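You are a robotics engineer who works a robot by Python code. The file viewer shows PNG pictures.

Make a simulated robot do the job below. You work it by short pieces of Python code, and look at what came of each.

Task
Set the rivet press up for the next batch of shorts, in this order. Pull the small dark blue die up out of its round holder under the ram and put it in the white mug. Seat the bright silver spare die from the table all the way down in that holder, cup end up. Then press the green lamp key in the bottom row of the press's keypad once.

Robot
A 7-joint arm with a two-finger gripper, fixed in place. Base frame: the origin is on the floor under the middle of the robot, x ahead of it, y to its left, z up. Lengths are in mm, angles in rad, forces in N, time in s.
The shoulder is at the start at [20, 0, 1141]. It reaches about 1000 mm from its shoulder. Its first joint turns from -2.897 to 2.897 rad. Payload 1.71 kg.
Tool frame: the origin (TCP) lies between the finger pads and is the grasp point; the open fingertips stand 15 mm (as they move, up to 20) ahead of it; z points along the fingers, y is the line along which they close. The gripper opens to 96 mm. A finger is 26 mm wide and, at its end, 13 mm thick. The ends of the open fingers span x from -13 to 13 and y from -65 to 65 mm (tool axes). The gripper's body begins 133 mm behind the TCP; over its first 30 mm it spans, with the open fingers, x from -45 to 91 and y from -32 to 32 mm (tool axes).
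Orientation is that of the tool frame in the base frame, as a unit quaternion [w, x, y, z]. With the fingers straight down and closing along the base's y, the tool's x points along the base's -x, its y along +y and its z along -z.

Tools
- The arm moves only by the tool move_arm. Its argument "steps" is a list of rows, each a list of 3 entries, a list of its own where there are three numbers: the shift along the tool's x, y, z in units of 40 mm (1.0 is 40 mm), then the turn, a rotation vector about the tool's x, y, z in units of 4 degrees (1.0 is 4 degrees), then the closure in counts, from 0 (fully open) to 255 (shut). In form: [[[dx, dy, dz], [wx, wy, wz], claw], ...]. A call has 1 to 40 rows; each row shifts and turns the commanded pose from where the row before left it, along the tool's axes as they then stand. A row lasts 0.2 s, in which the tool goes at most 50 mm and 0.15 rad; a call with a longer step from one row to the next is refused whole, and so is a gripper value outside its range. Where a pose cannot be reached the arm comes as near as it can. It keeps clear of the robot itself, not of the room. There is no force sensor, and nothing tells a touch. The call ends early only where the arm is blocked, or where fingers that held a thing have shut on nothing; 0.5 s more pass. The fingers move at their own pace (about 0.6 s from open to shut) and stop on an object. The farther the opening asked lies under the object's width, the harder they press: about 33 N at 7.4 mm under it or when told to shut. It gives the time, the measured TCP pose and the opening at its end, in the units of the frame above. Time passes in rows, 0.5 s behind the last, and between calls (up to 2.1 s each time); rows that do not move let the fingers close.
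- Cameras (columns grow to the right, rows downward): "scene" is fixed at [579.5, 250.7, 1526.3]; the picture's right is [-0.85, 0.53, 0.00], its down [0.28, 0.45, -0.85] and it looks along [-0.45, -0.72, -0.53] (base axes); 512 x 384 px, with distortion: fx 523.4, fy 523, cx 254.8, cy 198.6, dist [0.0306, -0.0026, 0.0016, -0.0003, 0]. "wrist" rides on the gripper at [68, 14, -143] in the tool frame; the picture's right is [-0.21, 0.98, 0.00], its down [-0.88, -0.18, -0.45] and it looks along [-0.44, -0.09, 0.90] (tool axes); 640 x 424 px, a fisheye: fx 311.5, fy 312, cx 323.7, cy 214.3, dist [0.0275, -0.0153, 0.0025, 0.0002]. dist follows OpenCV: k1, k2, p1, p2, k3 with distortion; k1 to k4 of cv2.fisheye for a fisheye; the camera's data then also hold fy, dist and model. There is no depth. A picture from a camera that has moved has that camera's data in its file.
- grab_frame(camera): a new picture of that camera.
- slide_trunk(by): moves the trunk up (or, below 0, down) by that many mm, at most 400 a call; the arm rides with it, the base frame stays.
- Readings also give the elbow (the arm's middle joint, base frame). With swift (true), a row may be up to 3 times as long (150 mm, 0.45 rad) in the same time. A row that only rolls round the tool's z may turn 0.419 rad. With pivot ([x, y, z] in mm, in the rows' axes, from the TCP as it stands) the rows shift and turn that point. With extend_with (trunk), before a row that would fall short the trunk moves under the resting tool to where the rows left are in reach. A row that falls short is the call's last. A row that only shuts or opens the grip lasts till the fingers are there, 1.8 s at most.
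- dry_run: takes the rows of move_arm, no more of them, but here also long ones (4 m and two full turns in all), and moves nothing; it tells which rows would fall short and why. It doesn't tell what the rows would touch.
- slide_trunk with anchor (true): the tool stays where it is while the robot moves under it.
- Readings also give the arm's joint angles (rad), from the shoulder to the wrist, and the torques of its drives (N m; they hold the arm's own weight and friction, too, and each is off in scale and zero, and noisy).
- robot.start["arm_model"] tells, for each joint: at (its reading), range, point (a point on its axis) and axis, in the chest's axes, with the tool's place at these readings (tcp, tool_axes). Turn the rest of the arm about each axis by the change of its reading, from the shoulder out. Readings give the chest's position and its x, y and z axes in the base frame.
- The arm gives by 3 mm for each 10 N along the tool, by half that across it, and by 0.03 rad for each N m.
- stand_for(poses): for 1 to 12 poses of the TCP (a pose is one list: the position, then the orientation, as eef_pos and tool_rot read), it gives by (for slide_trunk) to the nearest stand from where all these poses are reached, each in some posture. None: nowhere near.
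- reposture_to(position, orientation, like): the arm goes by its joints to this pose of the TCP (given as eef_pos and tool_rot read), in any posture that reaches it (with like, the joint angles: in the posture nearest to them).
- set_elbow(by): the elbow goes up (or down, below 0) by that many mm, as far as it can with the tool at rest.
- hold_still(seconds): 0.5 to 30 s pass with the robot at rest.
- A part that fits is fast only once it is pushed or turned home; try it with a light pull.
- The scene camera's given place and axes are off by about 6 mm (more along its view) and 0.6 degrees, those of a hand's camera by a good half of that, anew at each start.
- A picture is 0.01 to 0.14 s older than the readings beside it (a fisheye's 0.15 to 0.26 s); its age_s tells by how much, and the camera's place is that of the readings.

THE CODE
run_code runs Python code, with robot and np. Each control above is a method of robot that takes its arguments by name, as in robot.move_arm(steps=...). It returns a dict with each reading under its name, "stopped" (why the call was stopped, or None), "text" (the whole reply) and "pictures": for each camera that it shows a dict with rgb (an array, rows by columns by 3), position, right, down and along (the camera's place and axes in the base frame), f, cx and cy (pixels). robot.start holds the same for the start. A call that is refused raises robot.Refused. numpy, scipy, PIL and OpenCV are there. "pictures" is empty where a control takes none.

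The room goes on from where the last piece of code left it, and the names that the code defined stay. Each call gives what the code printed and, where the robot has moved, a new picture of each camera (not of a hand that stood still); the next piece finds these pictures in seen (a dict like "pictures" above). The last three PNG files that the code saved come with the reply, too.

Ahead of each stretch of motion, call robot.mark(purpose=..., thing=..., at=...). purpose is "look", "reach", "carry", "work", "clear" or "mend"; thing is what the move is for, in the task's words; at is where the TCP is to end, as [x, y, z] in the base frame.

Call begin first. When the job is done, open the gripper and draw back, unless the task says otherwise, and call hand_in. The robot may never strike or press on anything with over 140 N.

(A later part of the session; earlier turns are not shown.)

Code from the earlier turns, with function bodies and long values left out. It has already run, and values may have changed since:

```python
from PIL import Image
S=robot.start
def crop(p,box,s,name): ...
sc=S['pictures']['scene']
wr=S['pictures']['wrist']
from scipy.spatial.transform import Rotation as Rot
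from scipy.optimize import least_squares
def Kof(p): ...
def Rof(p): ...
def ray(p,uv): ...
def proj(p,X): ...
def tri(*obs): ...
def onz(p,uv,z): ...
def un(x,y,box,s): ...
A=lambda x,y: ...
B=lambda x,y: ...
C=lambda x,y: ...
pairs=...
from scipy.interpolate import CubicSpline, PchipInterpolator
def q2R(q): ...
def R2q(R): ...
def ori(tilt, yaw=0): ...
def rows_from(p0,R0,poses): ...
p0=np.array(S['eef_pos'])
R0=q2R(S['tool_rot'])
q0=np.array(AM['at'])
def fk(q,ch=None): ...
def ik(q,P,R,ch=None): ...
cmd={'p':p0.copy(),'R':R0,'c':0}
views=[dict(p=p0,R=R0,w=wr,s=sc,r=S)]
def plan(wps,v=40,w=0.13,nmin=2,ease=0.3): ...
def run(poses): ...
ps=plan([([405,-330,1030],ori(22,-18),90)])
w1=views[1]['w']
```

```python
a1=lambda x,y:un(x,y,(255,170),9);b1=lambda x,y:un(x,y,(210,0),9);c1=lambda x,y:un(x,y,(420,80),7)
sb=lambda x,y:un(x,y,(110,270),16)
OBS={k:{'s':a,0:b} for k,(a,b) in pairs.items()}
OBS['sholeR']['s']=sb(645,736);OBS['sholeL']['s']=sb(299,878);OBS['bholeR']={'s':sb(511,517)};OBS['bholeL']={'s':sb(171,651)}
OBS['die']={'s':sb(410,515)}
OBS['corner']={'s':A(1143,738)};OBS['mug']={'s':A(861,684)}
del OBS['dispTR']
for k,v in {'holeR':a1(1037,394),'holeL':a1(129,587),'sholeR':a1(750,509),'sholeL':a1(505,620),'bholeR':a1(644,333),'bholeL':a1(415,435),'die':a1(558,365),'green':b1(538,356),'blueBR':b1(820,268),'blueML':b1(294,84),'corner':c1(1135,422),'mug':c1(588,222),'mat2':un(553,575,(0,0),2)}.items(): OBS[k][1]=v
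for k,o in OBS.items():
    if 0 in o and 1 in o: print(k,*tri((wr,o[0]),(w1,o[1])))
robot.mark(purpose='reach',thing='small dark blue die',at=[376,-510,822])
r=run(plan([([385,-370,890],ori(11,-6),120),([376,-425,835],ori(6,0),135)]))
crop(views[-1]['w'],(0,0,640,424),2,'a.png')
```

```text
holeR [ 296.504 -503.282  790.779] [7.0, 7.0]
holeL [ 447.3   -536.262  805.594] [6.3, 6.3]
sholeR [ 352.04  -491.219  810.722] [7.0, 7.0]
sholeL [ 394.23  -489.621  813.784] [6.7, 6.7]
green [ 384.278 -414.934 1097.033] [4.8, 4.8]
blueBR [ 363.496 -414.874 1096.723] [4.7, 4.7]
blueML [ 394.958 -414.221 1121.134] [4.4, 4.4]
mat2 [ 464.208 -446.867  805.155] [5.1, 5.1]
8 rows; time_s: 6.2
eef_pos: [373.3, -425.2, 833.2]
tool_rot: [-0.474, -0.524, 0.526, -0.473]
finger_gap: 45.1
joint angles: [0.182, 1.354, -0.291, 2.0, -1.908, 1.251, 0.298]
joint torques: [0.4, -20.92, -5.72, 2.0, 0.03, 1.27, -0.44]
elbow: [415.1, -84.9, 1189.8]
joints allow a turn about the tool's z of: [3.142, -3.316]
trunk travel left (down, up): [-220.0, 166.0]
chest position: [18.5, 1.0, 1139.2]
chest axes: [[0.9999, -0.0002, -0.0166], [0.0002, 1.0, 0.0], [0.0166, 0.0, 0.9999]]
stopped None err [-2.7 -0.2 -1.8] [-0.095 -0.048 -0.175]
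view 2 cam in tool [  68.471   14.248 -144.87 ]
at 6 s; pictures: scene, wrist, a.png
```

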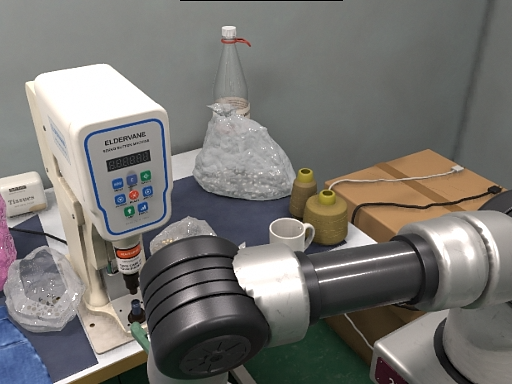

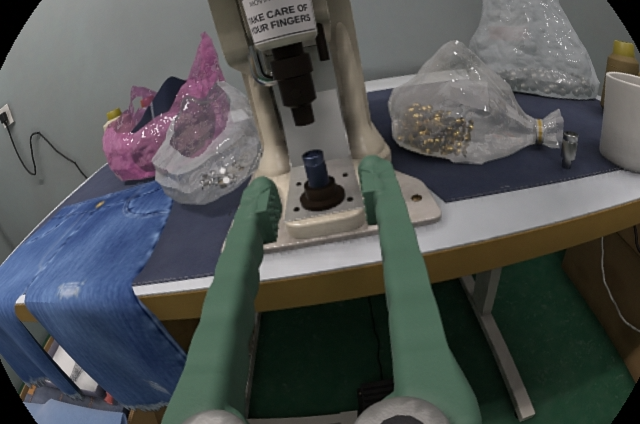

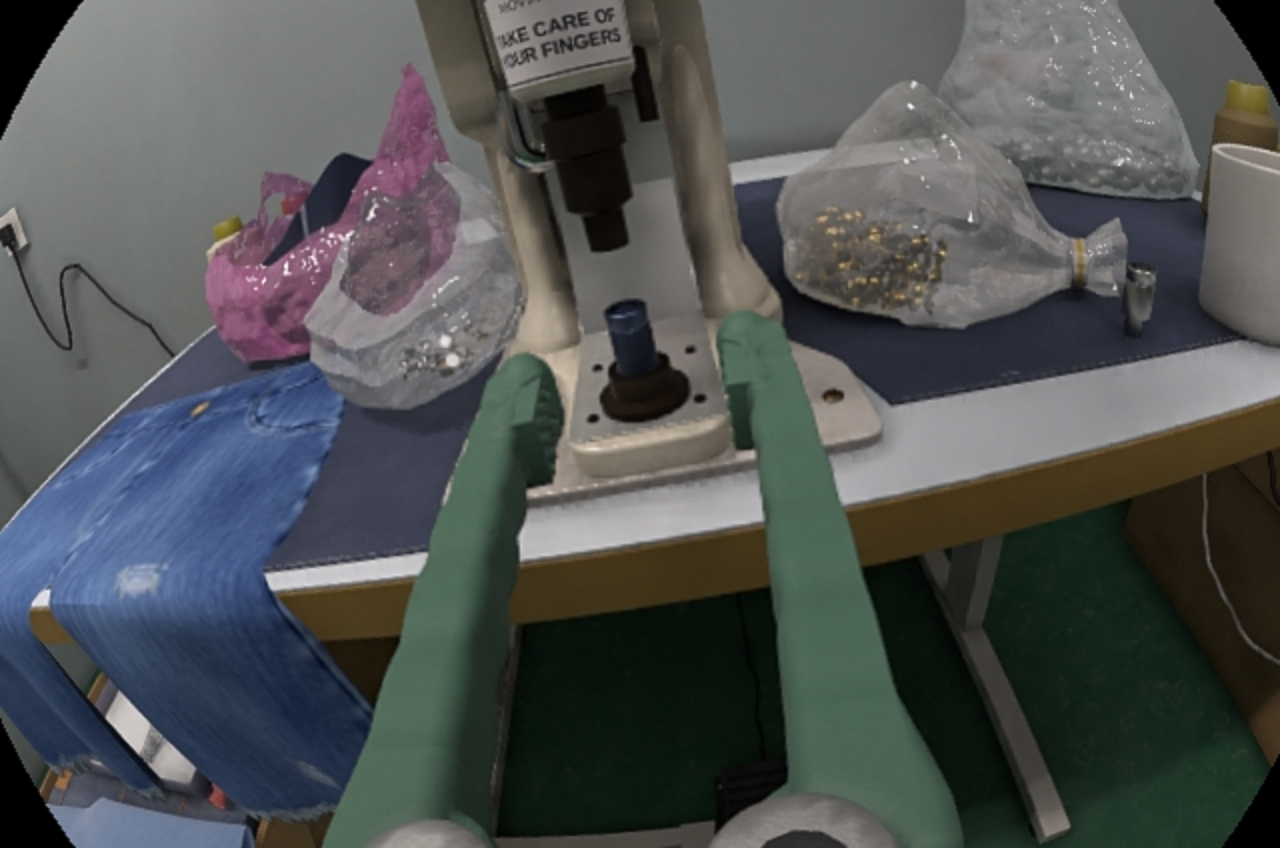

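```python
w2=views[2]['w']
crop(w2,(230,100,400,260),7,'a.png')
crop(w2,(400,100,640,230),5,'b.png')
crop(w1,(220,140,420,260),6,'c.png')
```

```text
at 6 s; pictures: a.png, b.png, c.png
```

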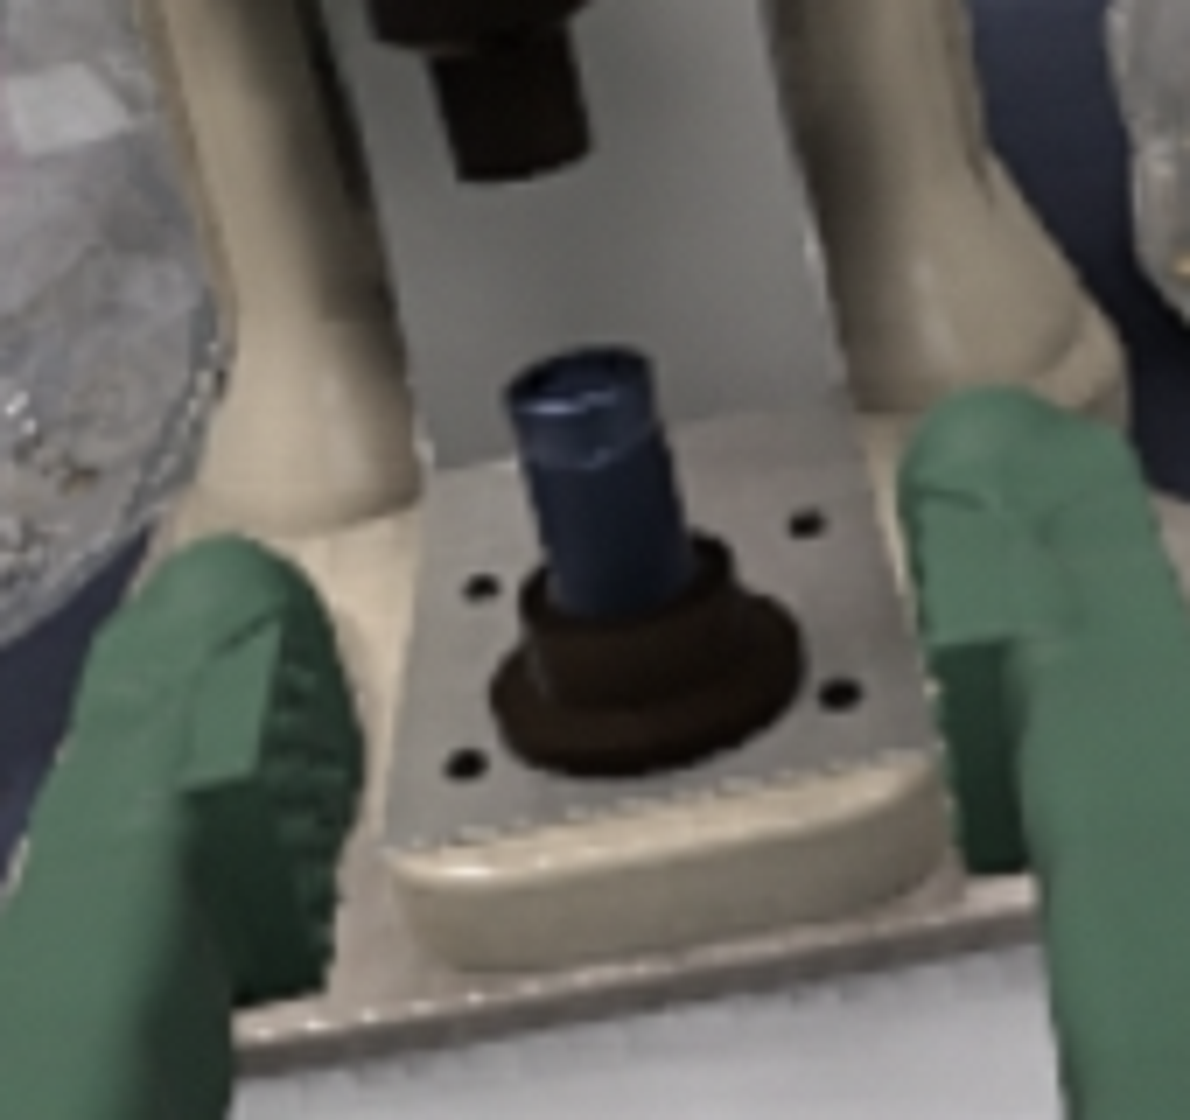

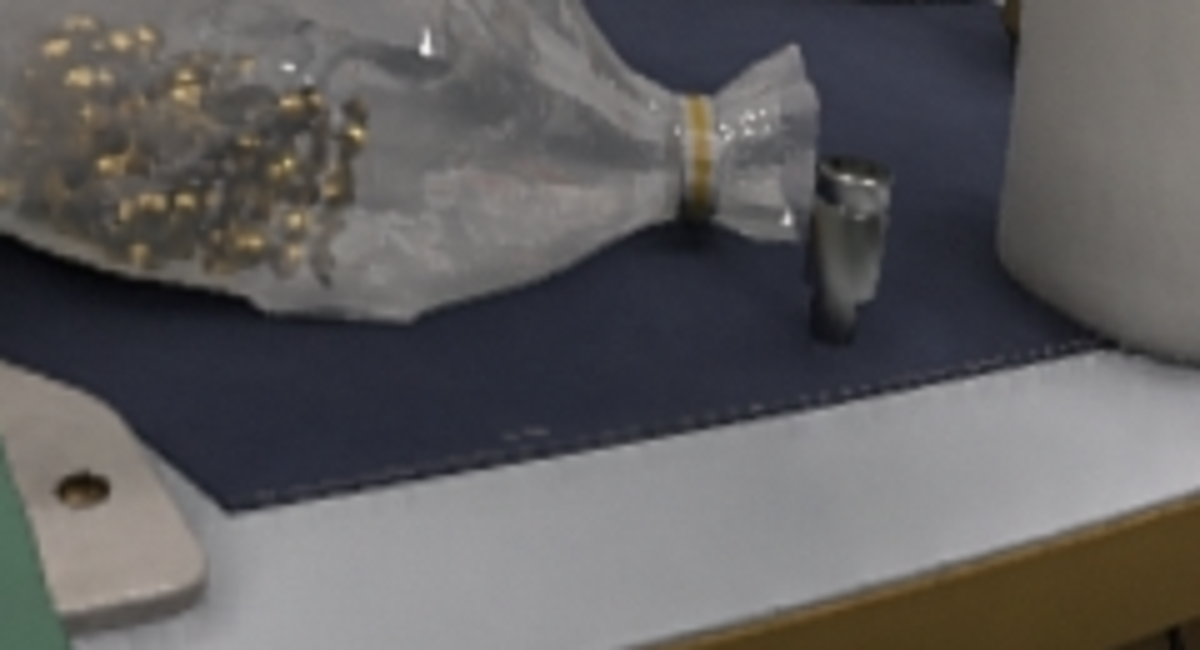

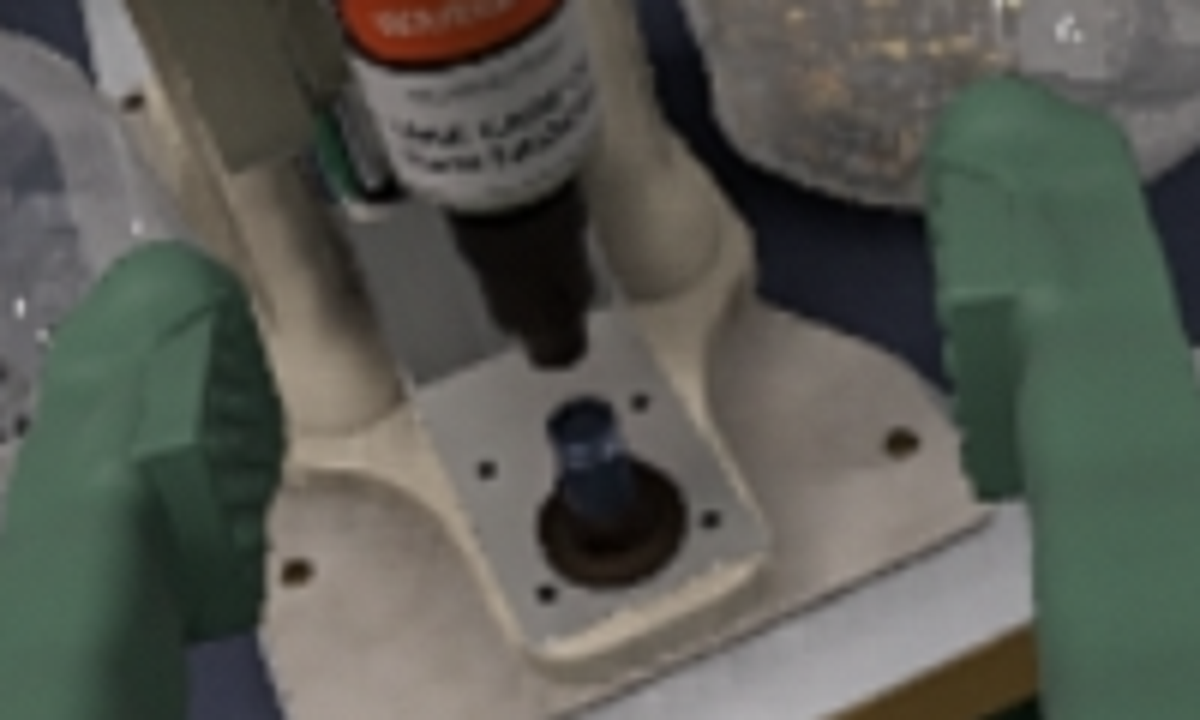

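```python
a2=lambda x,y:un(x,y,(230,100),7);b2=lambda x,y:un(x,y,(400,100),5);f1=lambda x,y:un(x,y,(220,140),6);f0=lambda x,y:un(x,y,(170,130),4)
OBS['spare']={'s':un(388,495,(225,235),18),1:c1(250,513)};OBS['bagtip']={'s':un(355,115,(225,235),18),1:c1(198,337)}
OBS['btn']={1:un(243,508,(0,0),2),2:un(199,409,(0,0),2)}
for k,v in {'holeR':b2(83,489),'sholeR':a2(840,693),'sholeL':a2(465,764),'bholeR':a2(806,523),'bholeL':a2(481,588),'die':a2(578,379),'mat1':b2(228,515),'spare':b2(854,171),'bagtip':b2(795,43)}.items(): OBS[k][2]=v
PAD={0:[f0(218,362),f0(270,484),f0(955,226),f0(964,363)],1:[f1(201,447),f1(260,630),f1(945,303),f1(980,500)],2:[a2(256,776),a2(326,990),a2(925,645),a2(968,873)]}
def mk(p,pos,Rm):
    d=dict(p);d.update(position=pos,right=Rm[:,0],down=Rm[:,1],along=Rm[:,2]);return d
def BA(verbose=True,sp=1.0,sr=0.15,smr=0.8):
    ids=sorted({i for o in OBS.values() for i in o if i!='s'});keys=list(OBS);pk=list(PAD)
    tn=np.mean([v['R'].inv().apply(v['w']['position']-v['p']) for v in views],0);tn=np.array([68,14,-143.])
    Rn=Rot.concatenate([v['R'].inv()*Rot.from_matrix(Rof(v['w'])) for v in views]).mean()
    X0=np.array([tri(*[((sc if i=='s' else views[i]['w']),uv) for i,uv in OBS[k].items()])[0] for k in keys])
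    def unp(x):
        cams={'s':mk(sc,sc['position']+x[:3],Rot.from_rotvec(x[3:6],degrees=True).as_matrix()@Rof(sc))}
        tm=tn+x[6:9];Rm=Rot.from_rotvec(x[9:12],degrees=True)*Rn;tools={}
        for j,i in enumerate(ids):
            v=views[i];d=x[12+6*j:18+6*j]
            Rc=Rot.from_matrix(Rof(v['w']))*Rn.inv();pc=v['w']['position']-Rc.apply(tn)
            R=Rot.from_rotvec(d[3:],degrees=True)*Rot.concatenate([Rc,v['R']]).mean();p=(pc+v['p'])/2+d[:3]
            cams[i]=mk(v['w'],p+R.apply(tm),(R*Rm).as_matrix());tools[i]=(p,R)
        n=12+6*len(ids);X=x[n:n+3*len(keys)].reshape(-1,3)
        return cams,mk(wr,tm,Rm.as_matrix()),X,x[n+3*len(keys):],tools
    def res(x):
        cams,ct,X,f,_=unp(x);r=[x[:3]/6,x[3:6]/.6,x[6:9]/3.5,x[9:12]/smr]
        d=x[12:12+6*len(ids)].reshape(-1,6);r+=[d[:,:3].ravel()/sp,d[:,3:].ravel()/sr]
        for i in cams:
            kk=[j for j,k in enumerate(keys) if i in OBS[k]]
            r.append((proj(cams[i],X[kk])-np.array([OBS[keys[j]][i] for j in kk])).ravel()/.4)
        for j,i in enumerate(pk):
            a=f[0];g,z=f[1+2*j:3+2*j]
            r.append((proj(ct,[[a,-g,z],[-a,-g,z],[a,g,z],[-a,g,z]])-np.array(PAD[i])).ravel()/.7);r.append([(g-views[i]['r']['finger_gap']/2)/3])
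        return np.concatenate(r)
    x0=np.r_[np.zeros(12+6*len(ids)),X0.ravel(),8,np.ravel([[views[i]['r']['finger_gap']/2,-12] for i in pk])]
    o=least_squares(res,x0,loss='soft_l1',f_scale=2);cams,ct,X,f,tools=unp(o.x)
    sd=np.sqrt(np.diag(np.linalg.inv(o.jac.T@o.jac)));n=12+6*len(ids)
    if verbose:
        print('cost',o.cost,'scene',o.x[:6],'mount',o.x[6:12],sd[6:12]);print(o.x[12:n].reshape(-1,6));print('pads',f)
        for j,k in enumerate(keys): print(k,X[j].round(1),sd[n+3*j:n+3*j+3].round(1),{i:round(float(np.linalg.norm(proj(cams[i],X[j])[0]-uv)),1) for i,uv in OBS[k].items()})
    return cams,ct,dict(zip(keys,X)),tools
cams,ct,X,tools=BA()
```

```text
cost 13.343832206002652 scene [-2.571 -1.33   4.673  0.301 -0.425 -0.012] mount [-2.523  2.05  -3.137  0.04  -0.65  -0.293] [1.736 0.685 1.986 0.19  0.204 0.15 ]
[[ 0.381 -0.222  0.044 -0.058 -0.03   0.056]
 [ 0.07  -0.09  -0.293 -0.02  -0.027  0.062]
 [-0.381  0.353  0.125 -0.021  0.038 -0.1  ]]
pads [  8.635  42.977 -20.43   29.25  -18.662  22.513 -17.504]
holeR [ 299.1 -510.3  769.9] [1.2 2.4 2.6] {'s': 0.2, 0: 0.2, 1: 0.0, 2: 0.1}
holeL [ 457.6 -554.2  770.8] [1.3 3.  3.5] {'s': 0.0, 0: 0.2, 1: 0.1}
sholeR [ 356.3 -500.2  786.8] [1.  2.2 2.4] {'s': 0.1, 0: 0.1, 1: 0.1, 2: 0.1}
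sholeL [ 400.5 -500.5  786.5] [1.1 2.1 2.4] {'s': 0.1, 0: 0.2, 1: 0.2, 2: 0.1}
die [ 378.1 -509.9  826.7] [1.  2.2 2.2] {'s': 0.2, 1: 0.1, 2: 0.0}
green [ 388.5 -417.7 1091.5] [1.  1.5 1.9] {'s': 0.1, 0: 0.2, 1: 0.1}
red [ 378.1 -418.  1117.1] [1.1 1.7 2.2] {'s': 0.1, 0: 0.1}
greenTop [ 356.4 -417.4 1143.1] [1.1 1.8 2.3] {'s': 0.1, 0: 0.0}
blueBR [ 367.3 -417.  1091.4] [1.  1.5 1.8] {'s': 0.2, 0: 0.1, 1: 0.1}
blueML [ 399.2 -417.1 1116.4] [1.1 1.4 1.8] {'s': 0.2, 0: 0.1, 1: 0.1}
blueMR [ 356.2 -417.4 1115.5] [1.1 1.7 2.2] {'s': 0.2, 0: 0.1}
mat1 [ 273.6 -506.1  761.7] [1.3 2.6 2.7] {'s': 0.3, 0: 0.1, 2: 0.2}
mat2 [ 475.9 -461.7  764.3] [1.3 2.5 3.4] {'s': 0.2, 0: 0.3, 1: 0.3}
bholeR [ 356.4 -545.6  786.6] [1.1 2.6 2.5] {'s': 0.2, 1: 0.2, 2: 0.0}
bholeL [ 400.6 -545.7  786.3] [1.1 2.4 2.4] {'s': 0.0, 1: 0.0, 2: 0.0}
corner [-212.5 -449.2  761.2] [5.1 4.1 4.2] {'s': 0.2, 1: 0.1}
mug [  18.5 -518.   859. ] [3.8 4.2 3.7] {'s': 0.2, 1: 0.2}
spare [ 118.5 -527.6  799.9] [2.2 3.  2.7] {'s': 0.3, 1: 0.4, 2: 0.2}
bagtip [  88.6 -584.6  808.3] [2.4 3.4 2.8] {'s': 0.3, 1: 0.1, 2: 0.1}
btn [ 760.6 -670.   769.7] [3.8 3.9 3.3] {1: 0.2, 2: 0.2}
at 6 s; pictures: none, as the robot has not moved
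```

```python
from PIL import ImageDraw
def circ(c,r,n=60):
    t=np.linspace(0,2*np.pi,n);return np.array(c,float)+np.c_[r*np.cos(t),r*np.sin(t),0*t]
def over(cam,box,s,curves,name,gamma=1):
    a=(255*(np.asarray(cam['rgb'])/255.)**gamma).astype(np.uint8)
    im=Image.fromarray(a).crop(box);im=im.resize((im.width*s,im.height*s),Image.BICUBIC);d=ImageDraw.Draw(im)
    for c in curves:
        u=(proj(cam,c)-np.array(box[:2])+.5)*s-.5
        if len(u)==1: d.ellipse([u[0,0]-3,u[0,1]-3,u[0,0]+3,u[0,1]+3],fill='red')
        else: d.line([tuple(x) for x in u],fill='yellow',width=1)
    im.save(name)
def axz(cam,uv,xy):
    o,d=ray(cam,uv);t=((np.array(xy)-o[:2])@d[:2])/(d[:2]@d[:2]);P=o+t*d;return P[2].round(1),np.linalg.norm(P[:2]-xy).round(1)
D=X['die'];SP=X['spare']
for n,uv in {'ramL':(458,175),'ramR':(591,147),'topL':(506,395),'topR':(651,362),'botL':(549,597),'botR':(695,565),'holdL':(520,607),'holdR':(733,556)}.items(): print(n,axz(cams[2],a2(*uv),D[:2]))
for n,uv in {'topL':(818,168),'topR':(890,178),'bodyL':(806,285),'bodyR':(875,295),'footL':(811,333),'footR':(853,338)}.items(): print(n,axz(cams[2],b2(*uv),SP[:2]))
over(cams[2],(280,100,370,220),10,[circ([*D[:2],z],r) for z,r in [(826.7,8.5),(801,9),(801,13),(853,7.5),(786.6,20)]],'a.png',.6)
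over(cams[2],(545,120,595,180),18,[circ([*SP[:2],z],r) for z,r in [(800,8.5),(774.5,9),(763,5.5)]],'b.png',.7)
```

```text
ramL (np.float64(852.6), np.float64(7.3))
ramR (np.float64(852.2), np.float64(7.0))
topL (np.float64(827.0), np.float64(8.1))
topR (np.float64(826.8), np.float64(8.3))
botL (np.float64(801.6), np.float64(9.0))
botR (np.float64(801.2), np.float64(8.2))
holdL (np.float64(801.4), np.float64(12.6))
holdR (np.float64(801.4), np.float64(12.7))
topL (np.float64(798.9), np.float64(8.1))
topR (np.float64(800.0), np.float64(7.9))
bodyL (np.float64(772.5), np.float64(7.4))
bodyR (np.float64(773.9), np.float64(8.4))
footL (np.float64(761.8), np.float64(4.6))
footR (np.float64(762.9), np.float64(5.2))
at 6 s; pictures: a.png, b.png
```

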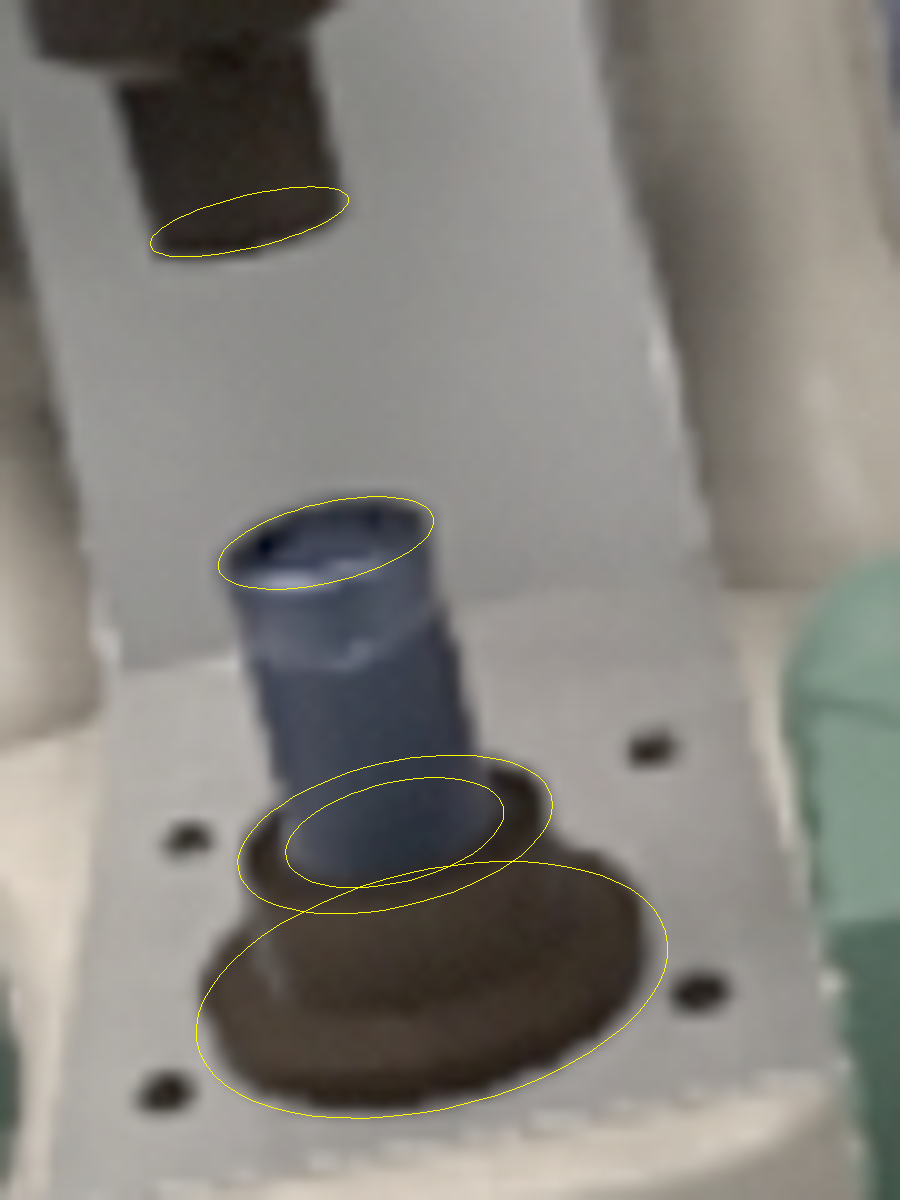

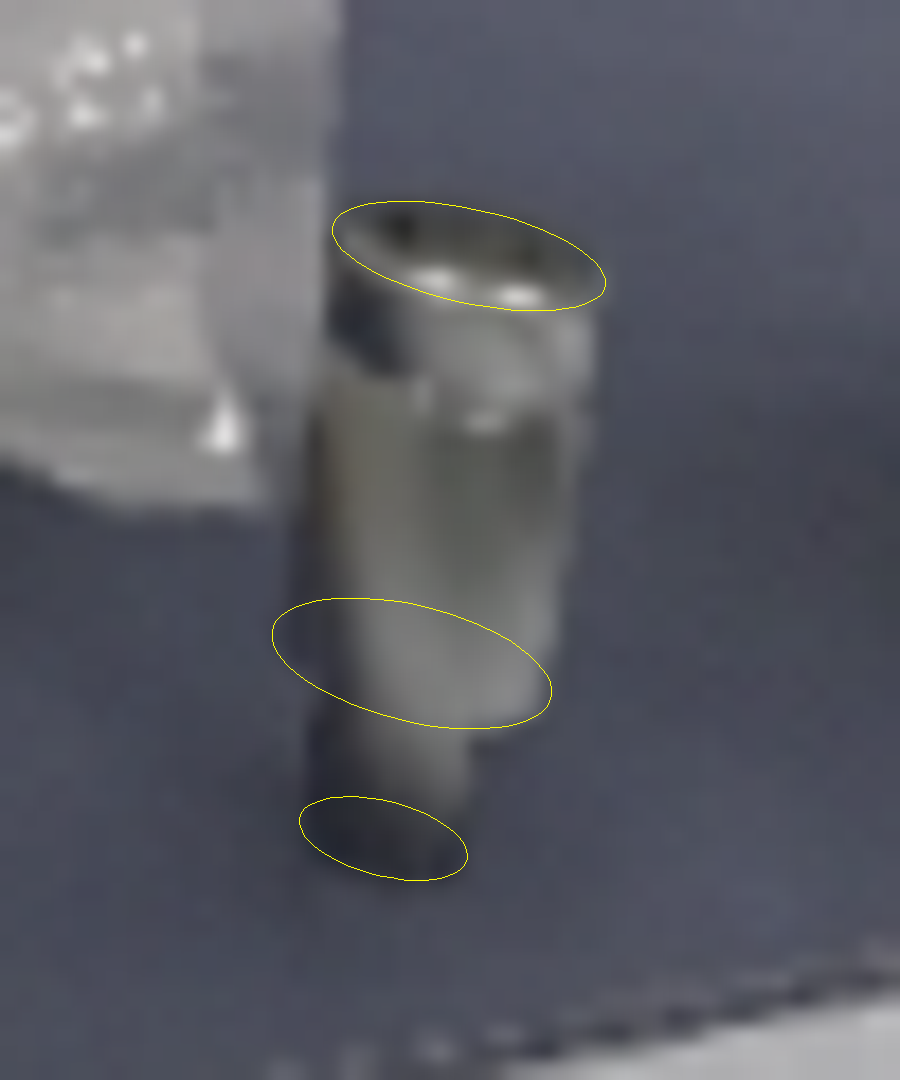

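```python
print({i:(t[0]-(views[i].get('cp',p0))) for i,t in tools.items()})
off=tools[2][0]-cmd['p']
G=np.array([D[0],D[1],815.])
robot.mark(purpose='reach',thing='small dark blue die',at=G.tolist())
r=run(plan([(G+[0,40,3]-off,ori(6),150),(G-off,ori(6),160)],v=22))
crop(views[-1]['w'],(230,100,420,280),6,'a.png')
crop(views[-1]['s'],(80,260,190,370),9,'b.png')
```

```text
{0: array([-0.976,  0.331,  0.487]), 1: array([-1.453,  1.924, -0.03 ]), 2: array([-3.039,  1.15 , -1.465])}
6 rows; time_s: 7.9
eef_pos: [379.8, -509.6, 814.7]
tool_rot: [0.473, 0.526, -0.525, 0.473]
finger_gap: 35.0
joint angles: [0.304, 1.421, -0.377, 1.813, -2.011, 1.15, 0.243]
joint torques: [0.77, -21.87, -6.25, 1.16, 0.03, 1.16, -0.45]
elbow: [401.5, -135.8, 1163.3]
joints allow a turn about the tool's z of: [3.665, -3.316]
trunk travel left (down, up): [-220.0, 166.0]
chest position: [18.6, 1.0, 1139.2]
chest axes: [[0.9999, -0.0001, -0.0167], [0.0001, 1.0, 0.0], [0.0167, 0.0, 0.9999]]
stopped None err [-1.381  1.445 -1.765] [0.02  0.054 0.06 ]
view 3 cam in tool [  68.35    13.035 -145.081]
at 8 s; pictures: scene, wrist, a.png, b.png
```

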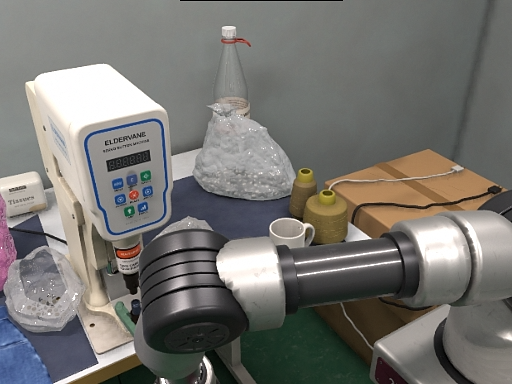

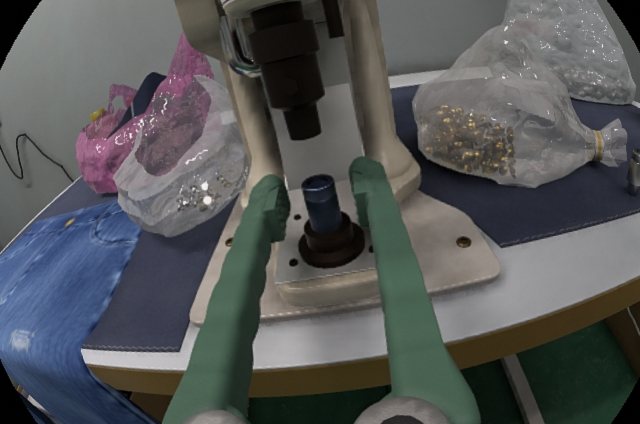

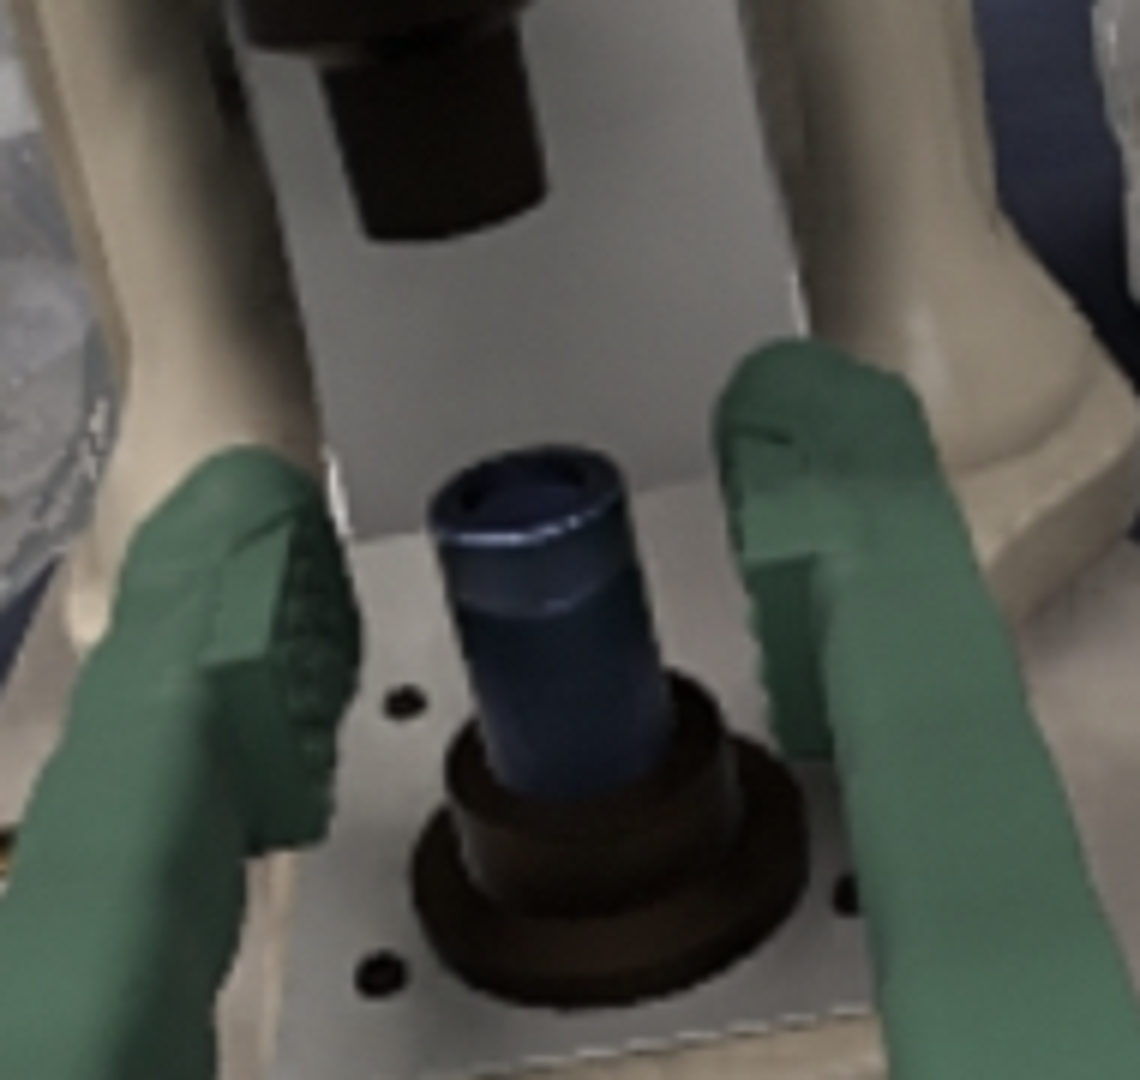

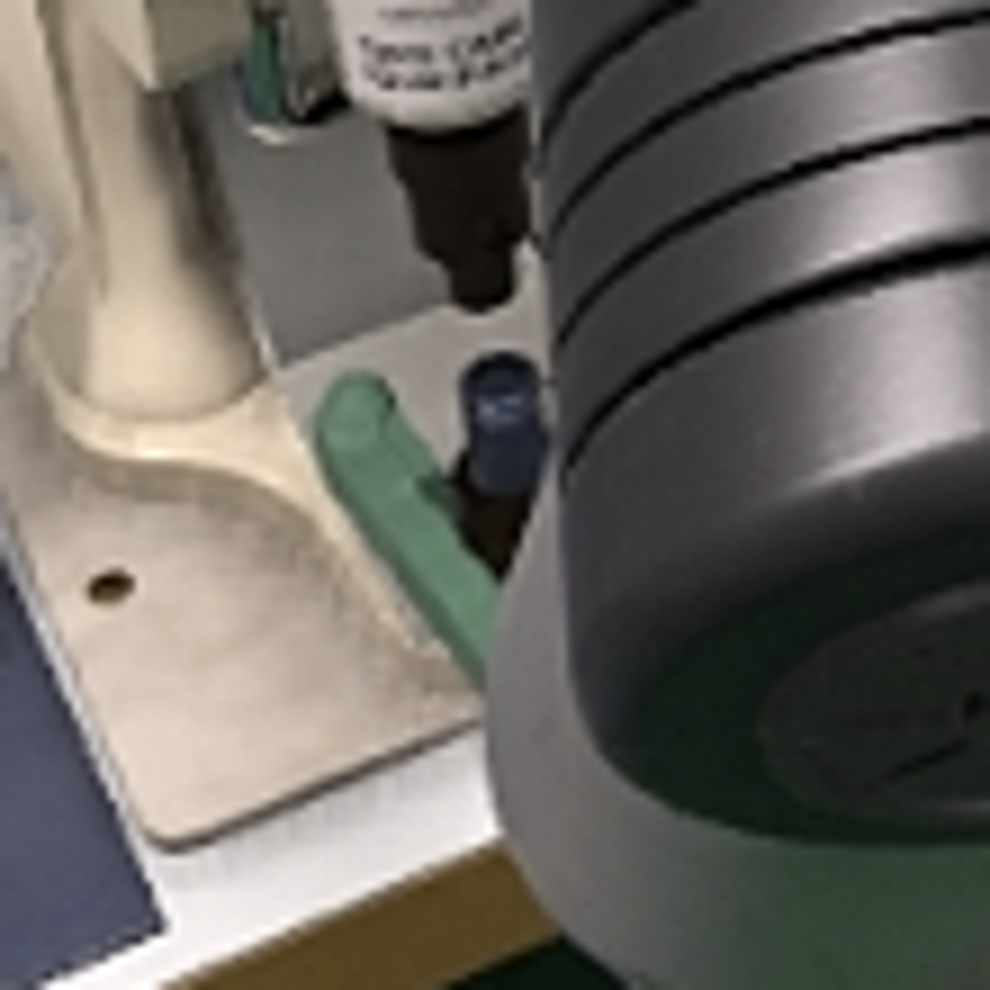

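```python
a3=lambda x,y:un(x,y,(230,100),6)
def blob(cam,uv,r=6):
    g=np.asarray(cam['rgb']).astype(float).mean(2);u=np.array(uv,float)
    for _ in range(3):
        x,y=np.round(u).astype(int);P=g[y-r:y+r+1,x-r:x+r+1];bg=np.median(np.r_[P[0],P[-1],P[:,0],P[:,-1]])
        W=np.clip((bg*.85-P)/(bg*.35),0,1);yy,xx=np.mgrid[y-r:y+r+1,x-r:x+r+1];u=np.array([(W*xx).sum(),(W*yy).sum()])/W.sum()
    return tuple(u)
w3=views[3]['w']
for k,v in {'holeR':blob(w3,(463,242),9),'sholeL':a3(381,975),'bholeL':a3(404,702),'die':a3(527,496),'mat1':(499.5,247)}.items(): OBS[k][3]=v
PAD[3]=[a3(268,656),a3(327,842),a3(746,560),a3(781,758)]
cams,ct,X,tools=BA()
D=X['die'];p,R=tools[3];print(p,R.inv().apply(D-p),p-cmd['p'])
```

```text
cost 15.602012142575159 scene [-2.989 -1.898  4.952  0.349 -0.492 -0.041] mount [-2.18   2.061 -2.685  0.009 -0.728 -0.248] [1.673 0.651 1.858 0.181 0.184 0.142]
[[ 0.26  -0.235  0.027 -0.063  0.002  0.059]
 [ 0.118  0.084 -0.437 -0.004 -0.035  0.072]
 [-0.203  0.823 -0.251 -0.006  0.016 -0.106]
 [-0.093 -0.583  0.541  0.003  0.02  -0.009]]
pads [  8.654  43.037 -19.921  29.292 -18.156  22.544 -16.999  18.663 -17.019]
holeR [ 299.3 -509.6  769.5] [1.  2.2 2.2] {'s': 0.3, 0: 0.2, 1: 0.1, 2: 0.1, 3: 0.2}
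holeL [ 457.7 -553.9  770.4] [1.1 2.9 3.3] {'s': 0.0, 0: 0.1, 1: 0.1}
sholeR [ 356.5 -499.7  786.4] [0.8 2.1 2.2] {'s': 0.1, 0: 0.1, 1: 0.1, 2: 0.1}
sholeL [ 400.6 -500.   786.1] [0.9 2.  2.1] {'s': 0.1, 0: 0.2, 1: 0.1, 2: 0.3, 3: 0.2}
die [ 378.2 -509.6  826.4] [0.8 2.1 2. ] {'s': 0.2, 1: 0.1, 2: 0.1, 3: 0.1}
green [ 388.4 -417.3 1091.3] [0.9 1.4 1.8] {'s': 0.1, 0: 0.2, 1: 0.1}
red [ 378.  -417.6 1116.9] [1.  1.6 2.2] {'s': 0.1, 0: 0.1}
greenTop [ 356.2 -417.  1142.8] [1.1 1.8 2.2] {'s': 0.1, 0: 0.0}
blueBR [ 367.2 -416.6 1091.2] [0.9 1.4 1.8] {'s': 0.2, 0: 0.1, 1: 0.1}
blueML [ 399.  -416.8 1116.1] [1.  1.4 1.7] {'s': 0.2, 0: 0.1, 1: 0.1}
blueMR [ 356.1 -417.1 1115.3] [1.  1.7 2.2] {'s': 0.2, 0: 0.1}
mat1 [ 273.7 -506.2  760.8] [1.1 2.3 2.3] {'s': 0.4, 0: 0.3, 2: 0.0, 3: 0.2}
mat2 [ 476.1 -461.4  764. ] [1.1 2.4 3.2] {'s': 0.2, 0: 0.3, 1: 0.3}
bholeR [ 356.5 -545.2  786.1] [0.9 2.5 2.2] {'s': 0.2, 1: 0.2, 2: 0.0}
bholeL [ 400.7 -545.4  786. ] [0.9 2.2 2.1] {'s': 0.0, 1: 0.1, 2: 0.1, 3: 0.1}
corner [-212.  -448.4  760.3] [5.  4.  3.9] {'s': 0.1, 1: 0.1}
mug [  18.6 -517.6  858.1] [3.8 4.1 3.5] {'s': 0.2, 1: 0.2}
spare [ 118.7 -527.2  799.1] [2.  2.9 2.4] {'s': 0.3, 1: 0.4, 2: 0.2}
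bagtip [  88.6 -584.2  807.4] [2.2 3.3 2.5] {'s': 0.3, 1: 0.1, 2: 0.1}
btn [ 760.6 -670.   769.4] [3.5 3.8 3.1] {1: 0.2, 2: 0.1}
[ 380.215 -509.081  815.39 ] [10.961  2.037 -0.672] [-0.966  1.964 -1.075]
at 8 s; pictures: none, as the robot has not moved
```

```python
robot.mark(purpose='reach',thing='small dark blue die',at=[378.2,-509.6,815.])
Gc=cmd['p']+[-2.0,-0.3,-0.5]
r=run([(Gc,ori(6),175),(Gc,ori(6),190),(Gc,ori(6),255)])
crop(views[-1]['w'],(230,100,420,280),6,'a.png')
```

```text
3 rows; time_s: 8.9
eef_pos: [379.8, -509.3, 814.9]
tool_rot: [-0.473, -0.527, 0.527, -0.471]
finger_gap: 13.1
joint angles: [0.305, 1.419, -0.379, 1.819, -2.016, 1.15, 0.248]
joint torques: [0.34, -21.43, -6.68, 0.98, -0.13, 1.18, -0.5]
elbow: [400.1, -135.8, 1167.3]
joints allow a turn about the tool's z of: [3.665, -3.316]
trunk travel left (down, up): [-220.0, 166.0]
chest position: [18.5, 0.9, 1139.2]
chest axes: [[0.9999, -0.0001, -0.0166], [0.0001, 1.0, 0.0], [0.0166, 0.0, 0.9999]]
stopped None err [ 0.619  2.045 -1.065] [ 0.302  0.12  -0.108]
view 4 cam in tool [  69.15    16.634 -144.232]
at 9 s; pictures: scene, wrist, a.png
```

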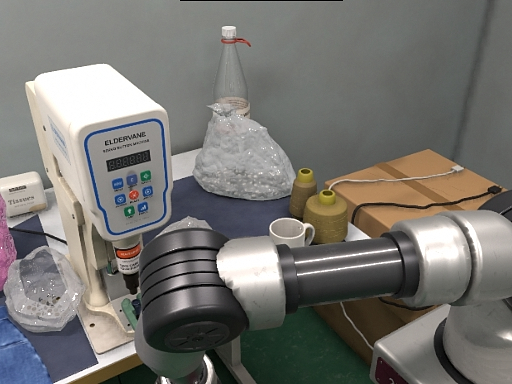

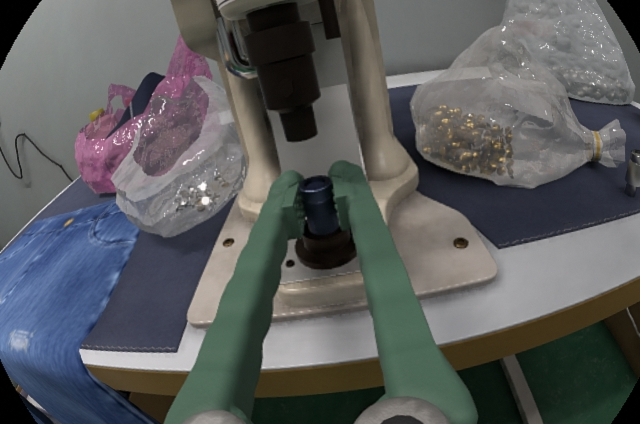

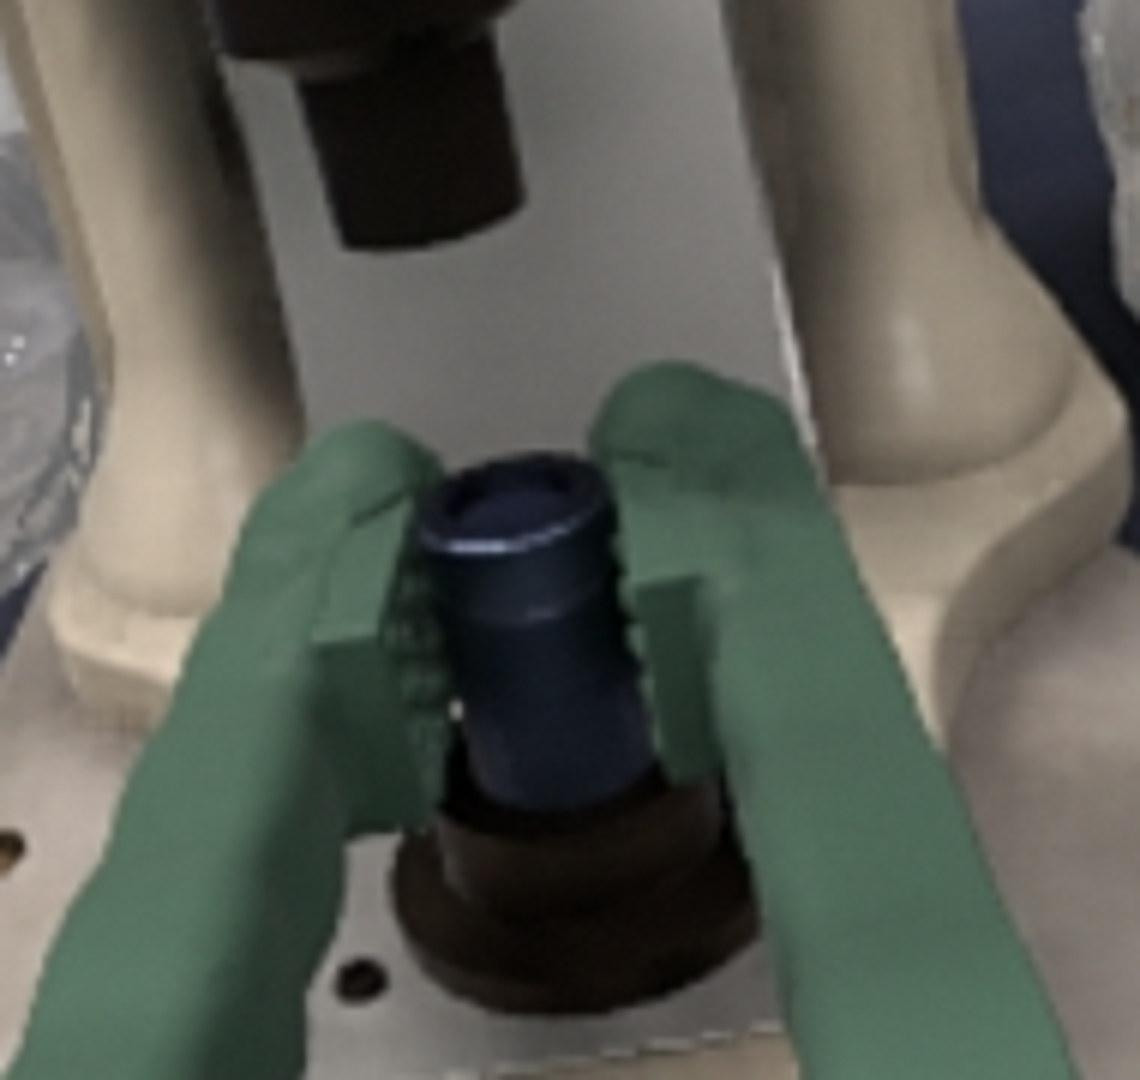

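```python
robot.mark(purpose='work',thing='small dark blue die',at=[378.2,-509.6,834.])
r=run([(Gc+[0,0,z],ori(6),255) for z in (2,5,9,13,16.5,19)])
crop(views[-1]['w'],(230,100,420,300),6,'a.png')
```

```text
6 rows; time_s: 10.5
eef_pos: [378.3, -510.8, 832.5]
tool_rot: [0.472, 0.527, -0.526, 0.472]
finger_gap: 13.1
joint angles: [0.309, 1.375, -0.379, 1.857, -2.033, 1.154, 0.244]
joint torques: [1.1, -22.25, -7.22, 0.71, 0.01, 1.4, -0.47]
elbow: [399.6, -135.4, 1184.0]
joints allow a turn about the tool's z of: [3.665, -3.84]
trunk travel left (down, up): [-220.0, 166.0]
chest position: [18.8, -0.4, 1140.4]
chest axes: [[0.9999, -0.0001, -0.0167], [0.0001, 1.0, 0.0001], [0.0167, -0.0001, 0.9999]]
stopped None err [-0.881  0.545 -2.465] [0.248 0.054 0.06 ]
view 5 cam in tool [  69.821   15.437 -144.977]
at 11 s; pictures: scene, wrist, a.png
```

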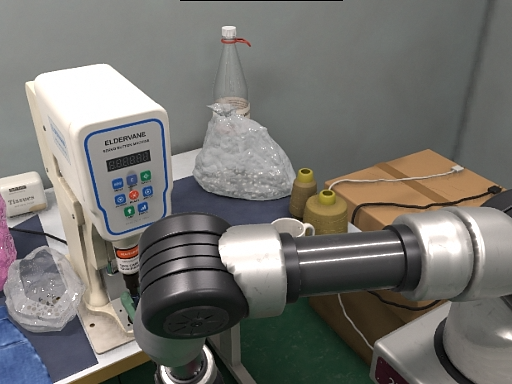

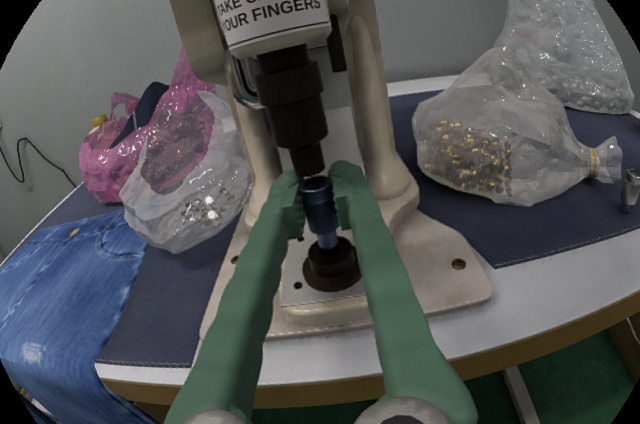

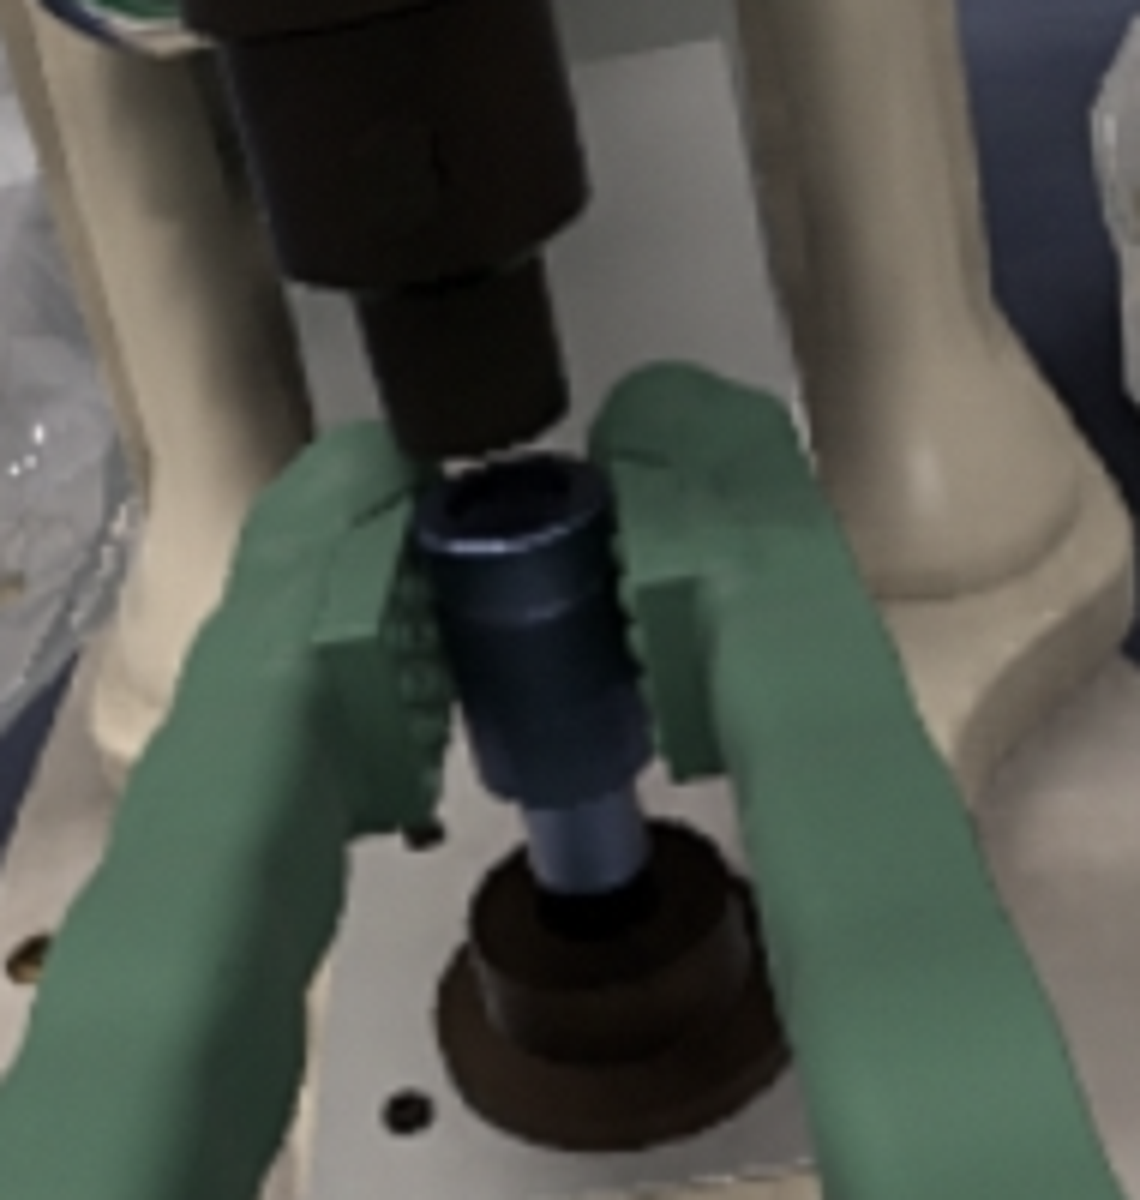

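```python
REF=dict(p=cmd['p'].copy(),Gc=Gc.copy())
def sim(poses,q=None,show=False):
    q=np.array(views[-1]['r']['joint angles']) if q is None else q
    p,R,_,_=fk(np.array(views[-1]['r']['joint angles']));dp=p-cmd['p'];Q=[q]
    for P,R,c in poses:
        q,e=ik(q,np.array(P)+dp,R);Q.append(q)
        if show: f=fk(q);print(np.round(P),q.round(2),round(e,3),f[2][3].round(),f[2][5].round())
    Q=np.array(Q);return Q
for ym,tm,ye,te in [(0,30,0,85),(0,55,0,85),(10,55,10,85),(15,50,25,85),(0,65,0,85),(-15,40,-40,80),(-20,40,-60,80),(-10,30,-20,75)]:
    ps=plan([([379,-455,836],ori(6),255),([320,-425,850],ori(15,ym/2),255),([180,-460,900],ori(tm,ym),255),([20,-515,905],ori(te,ye),255),([20,-520,800],ori(te,ye),255)])
    Q=sim(ps);print((ym,tm,ye,te),len(ps),Q[-1].round(2),np.abs(np.diff(Q,axis=0)).max(0).round(2),np.abs(Q[:,5]).min().round(2))
```

```text
(0, 30, 0, 85) 19 [ 1.52  0.9  -0.11  1.87 -2.83 -0.3  -0.31] [0.38 0.18 0.26 0.16 0.21 0.25 0.29] 0.09
(0, 55, 0, 85) 18 [ 1.52  0.9  -0.11  1.87 -2.83 -0.3  -0.31] [0.26 0.12 0.16 0.15 0.17 0.21 0.19] 0.01
(10, 55, 10, 85) 18 [ 1.54  0.9  -0.09  1.87 -2.83 -0.3  -0.49] [0.34 0.18 0.23 0.18 0.21 0.24 0.29] 0.02
(15, 50, 25, 85) 18 [ 1.57  0.9  -0.07  1.86 -2.83 -0.31 -0.77] [0.54 0.19 0.45 0.19 0.24 0.26 0.45] 0.03
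(0, 65, 0, 85) 19 [ 1.52  0.9  -0.11  1.87 -2.83 -0.3  -0.31] [0.19 0.11 0.1  0.16 0.16 0.19 0.14] 0.01
(-15, 40, -40, 80) 18 [ 1.26  0.93 -0.37  1.91 -2.44 -0.26  0.12] [0.12 0.11 0.07 0.11 0.14 0.19 0.04] 0.01
(-20, 40, -60, 80) 20 [ 0.95  1.12 -0.8   1.87 -1.96 -0.59  0.16] [0.1  0.11 0.2  0.1  0.11 0.25 0.09] 0.08
(-10, 30, -20, 75) 18 [ 1.45  0.88 -0.14  2.01 -2.84 -0.02  0.1 ] [0.18 0.09 0.09 0.13 0.17 0.22 0.12] 0.02
at 11 s; pictures: none, as the robot has not moved
```

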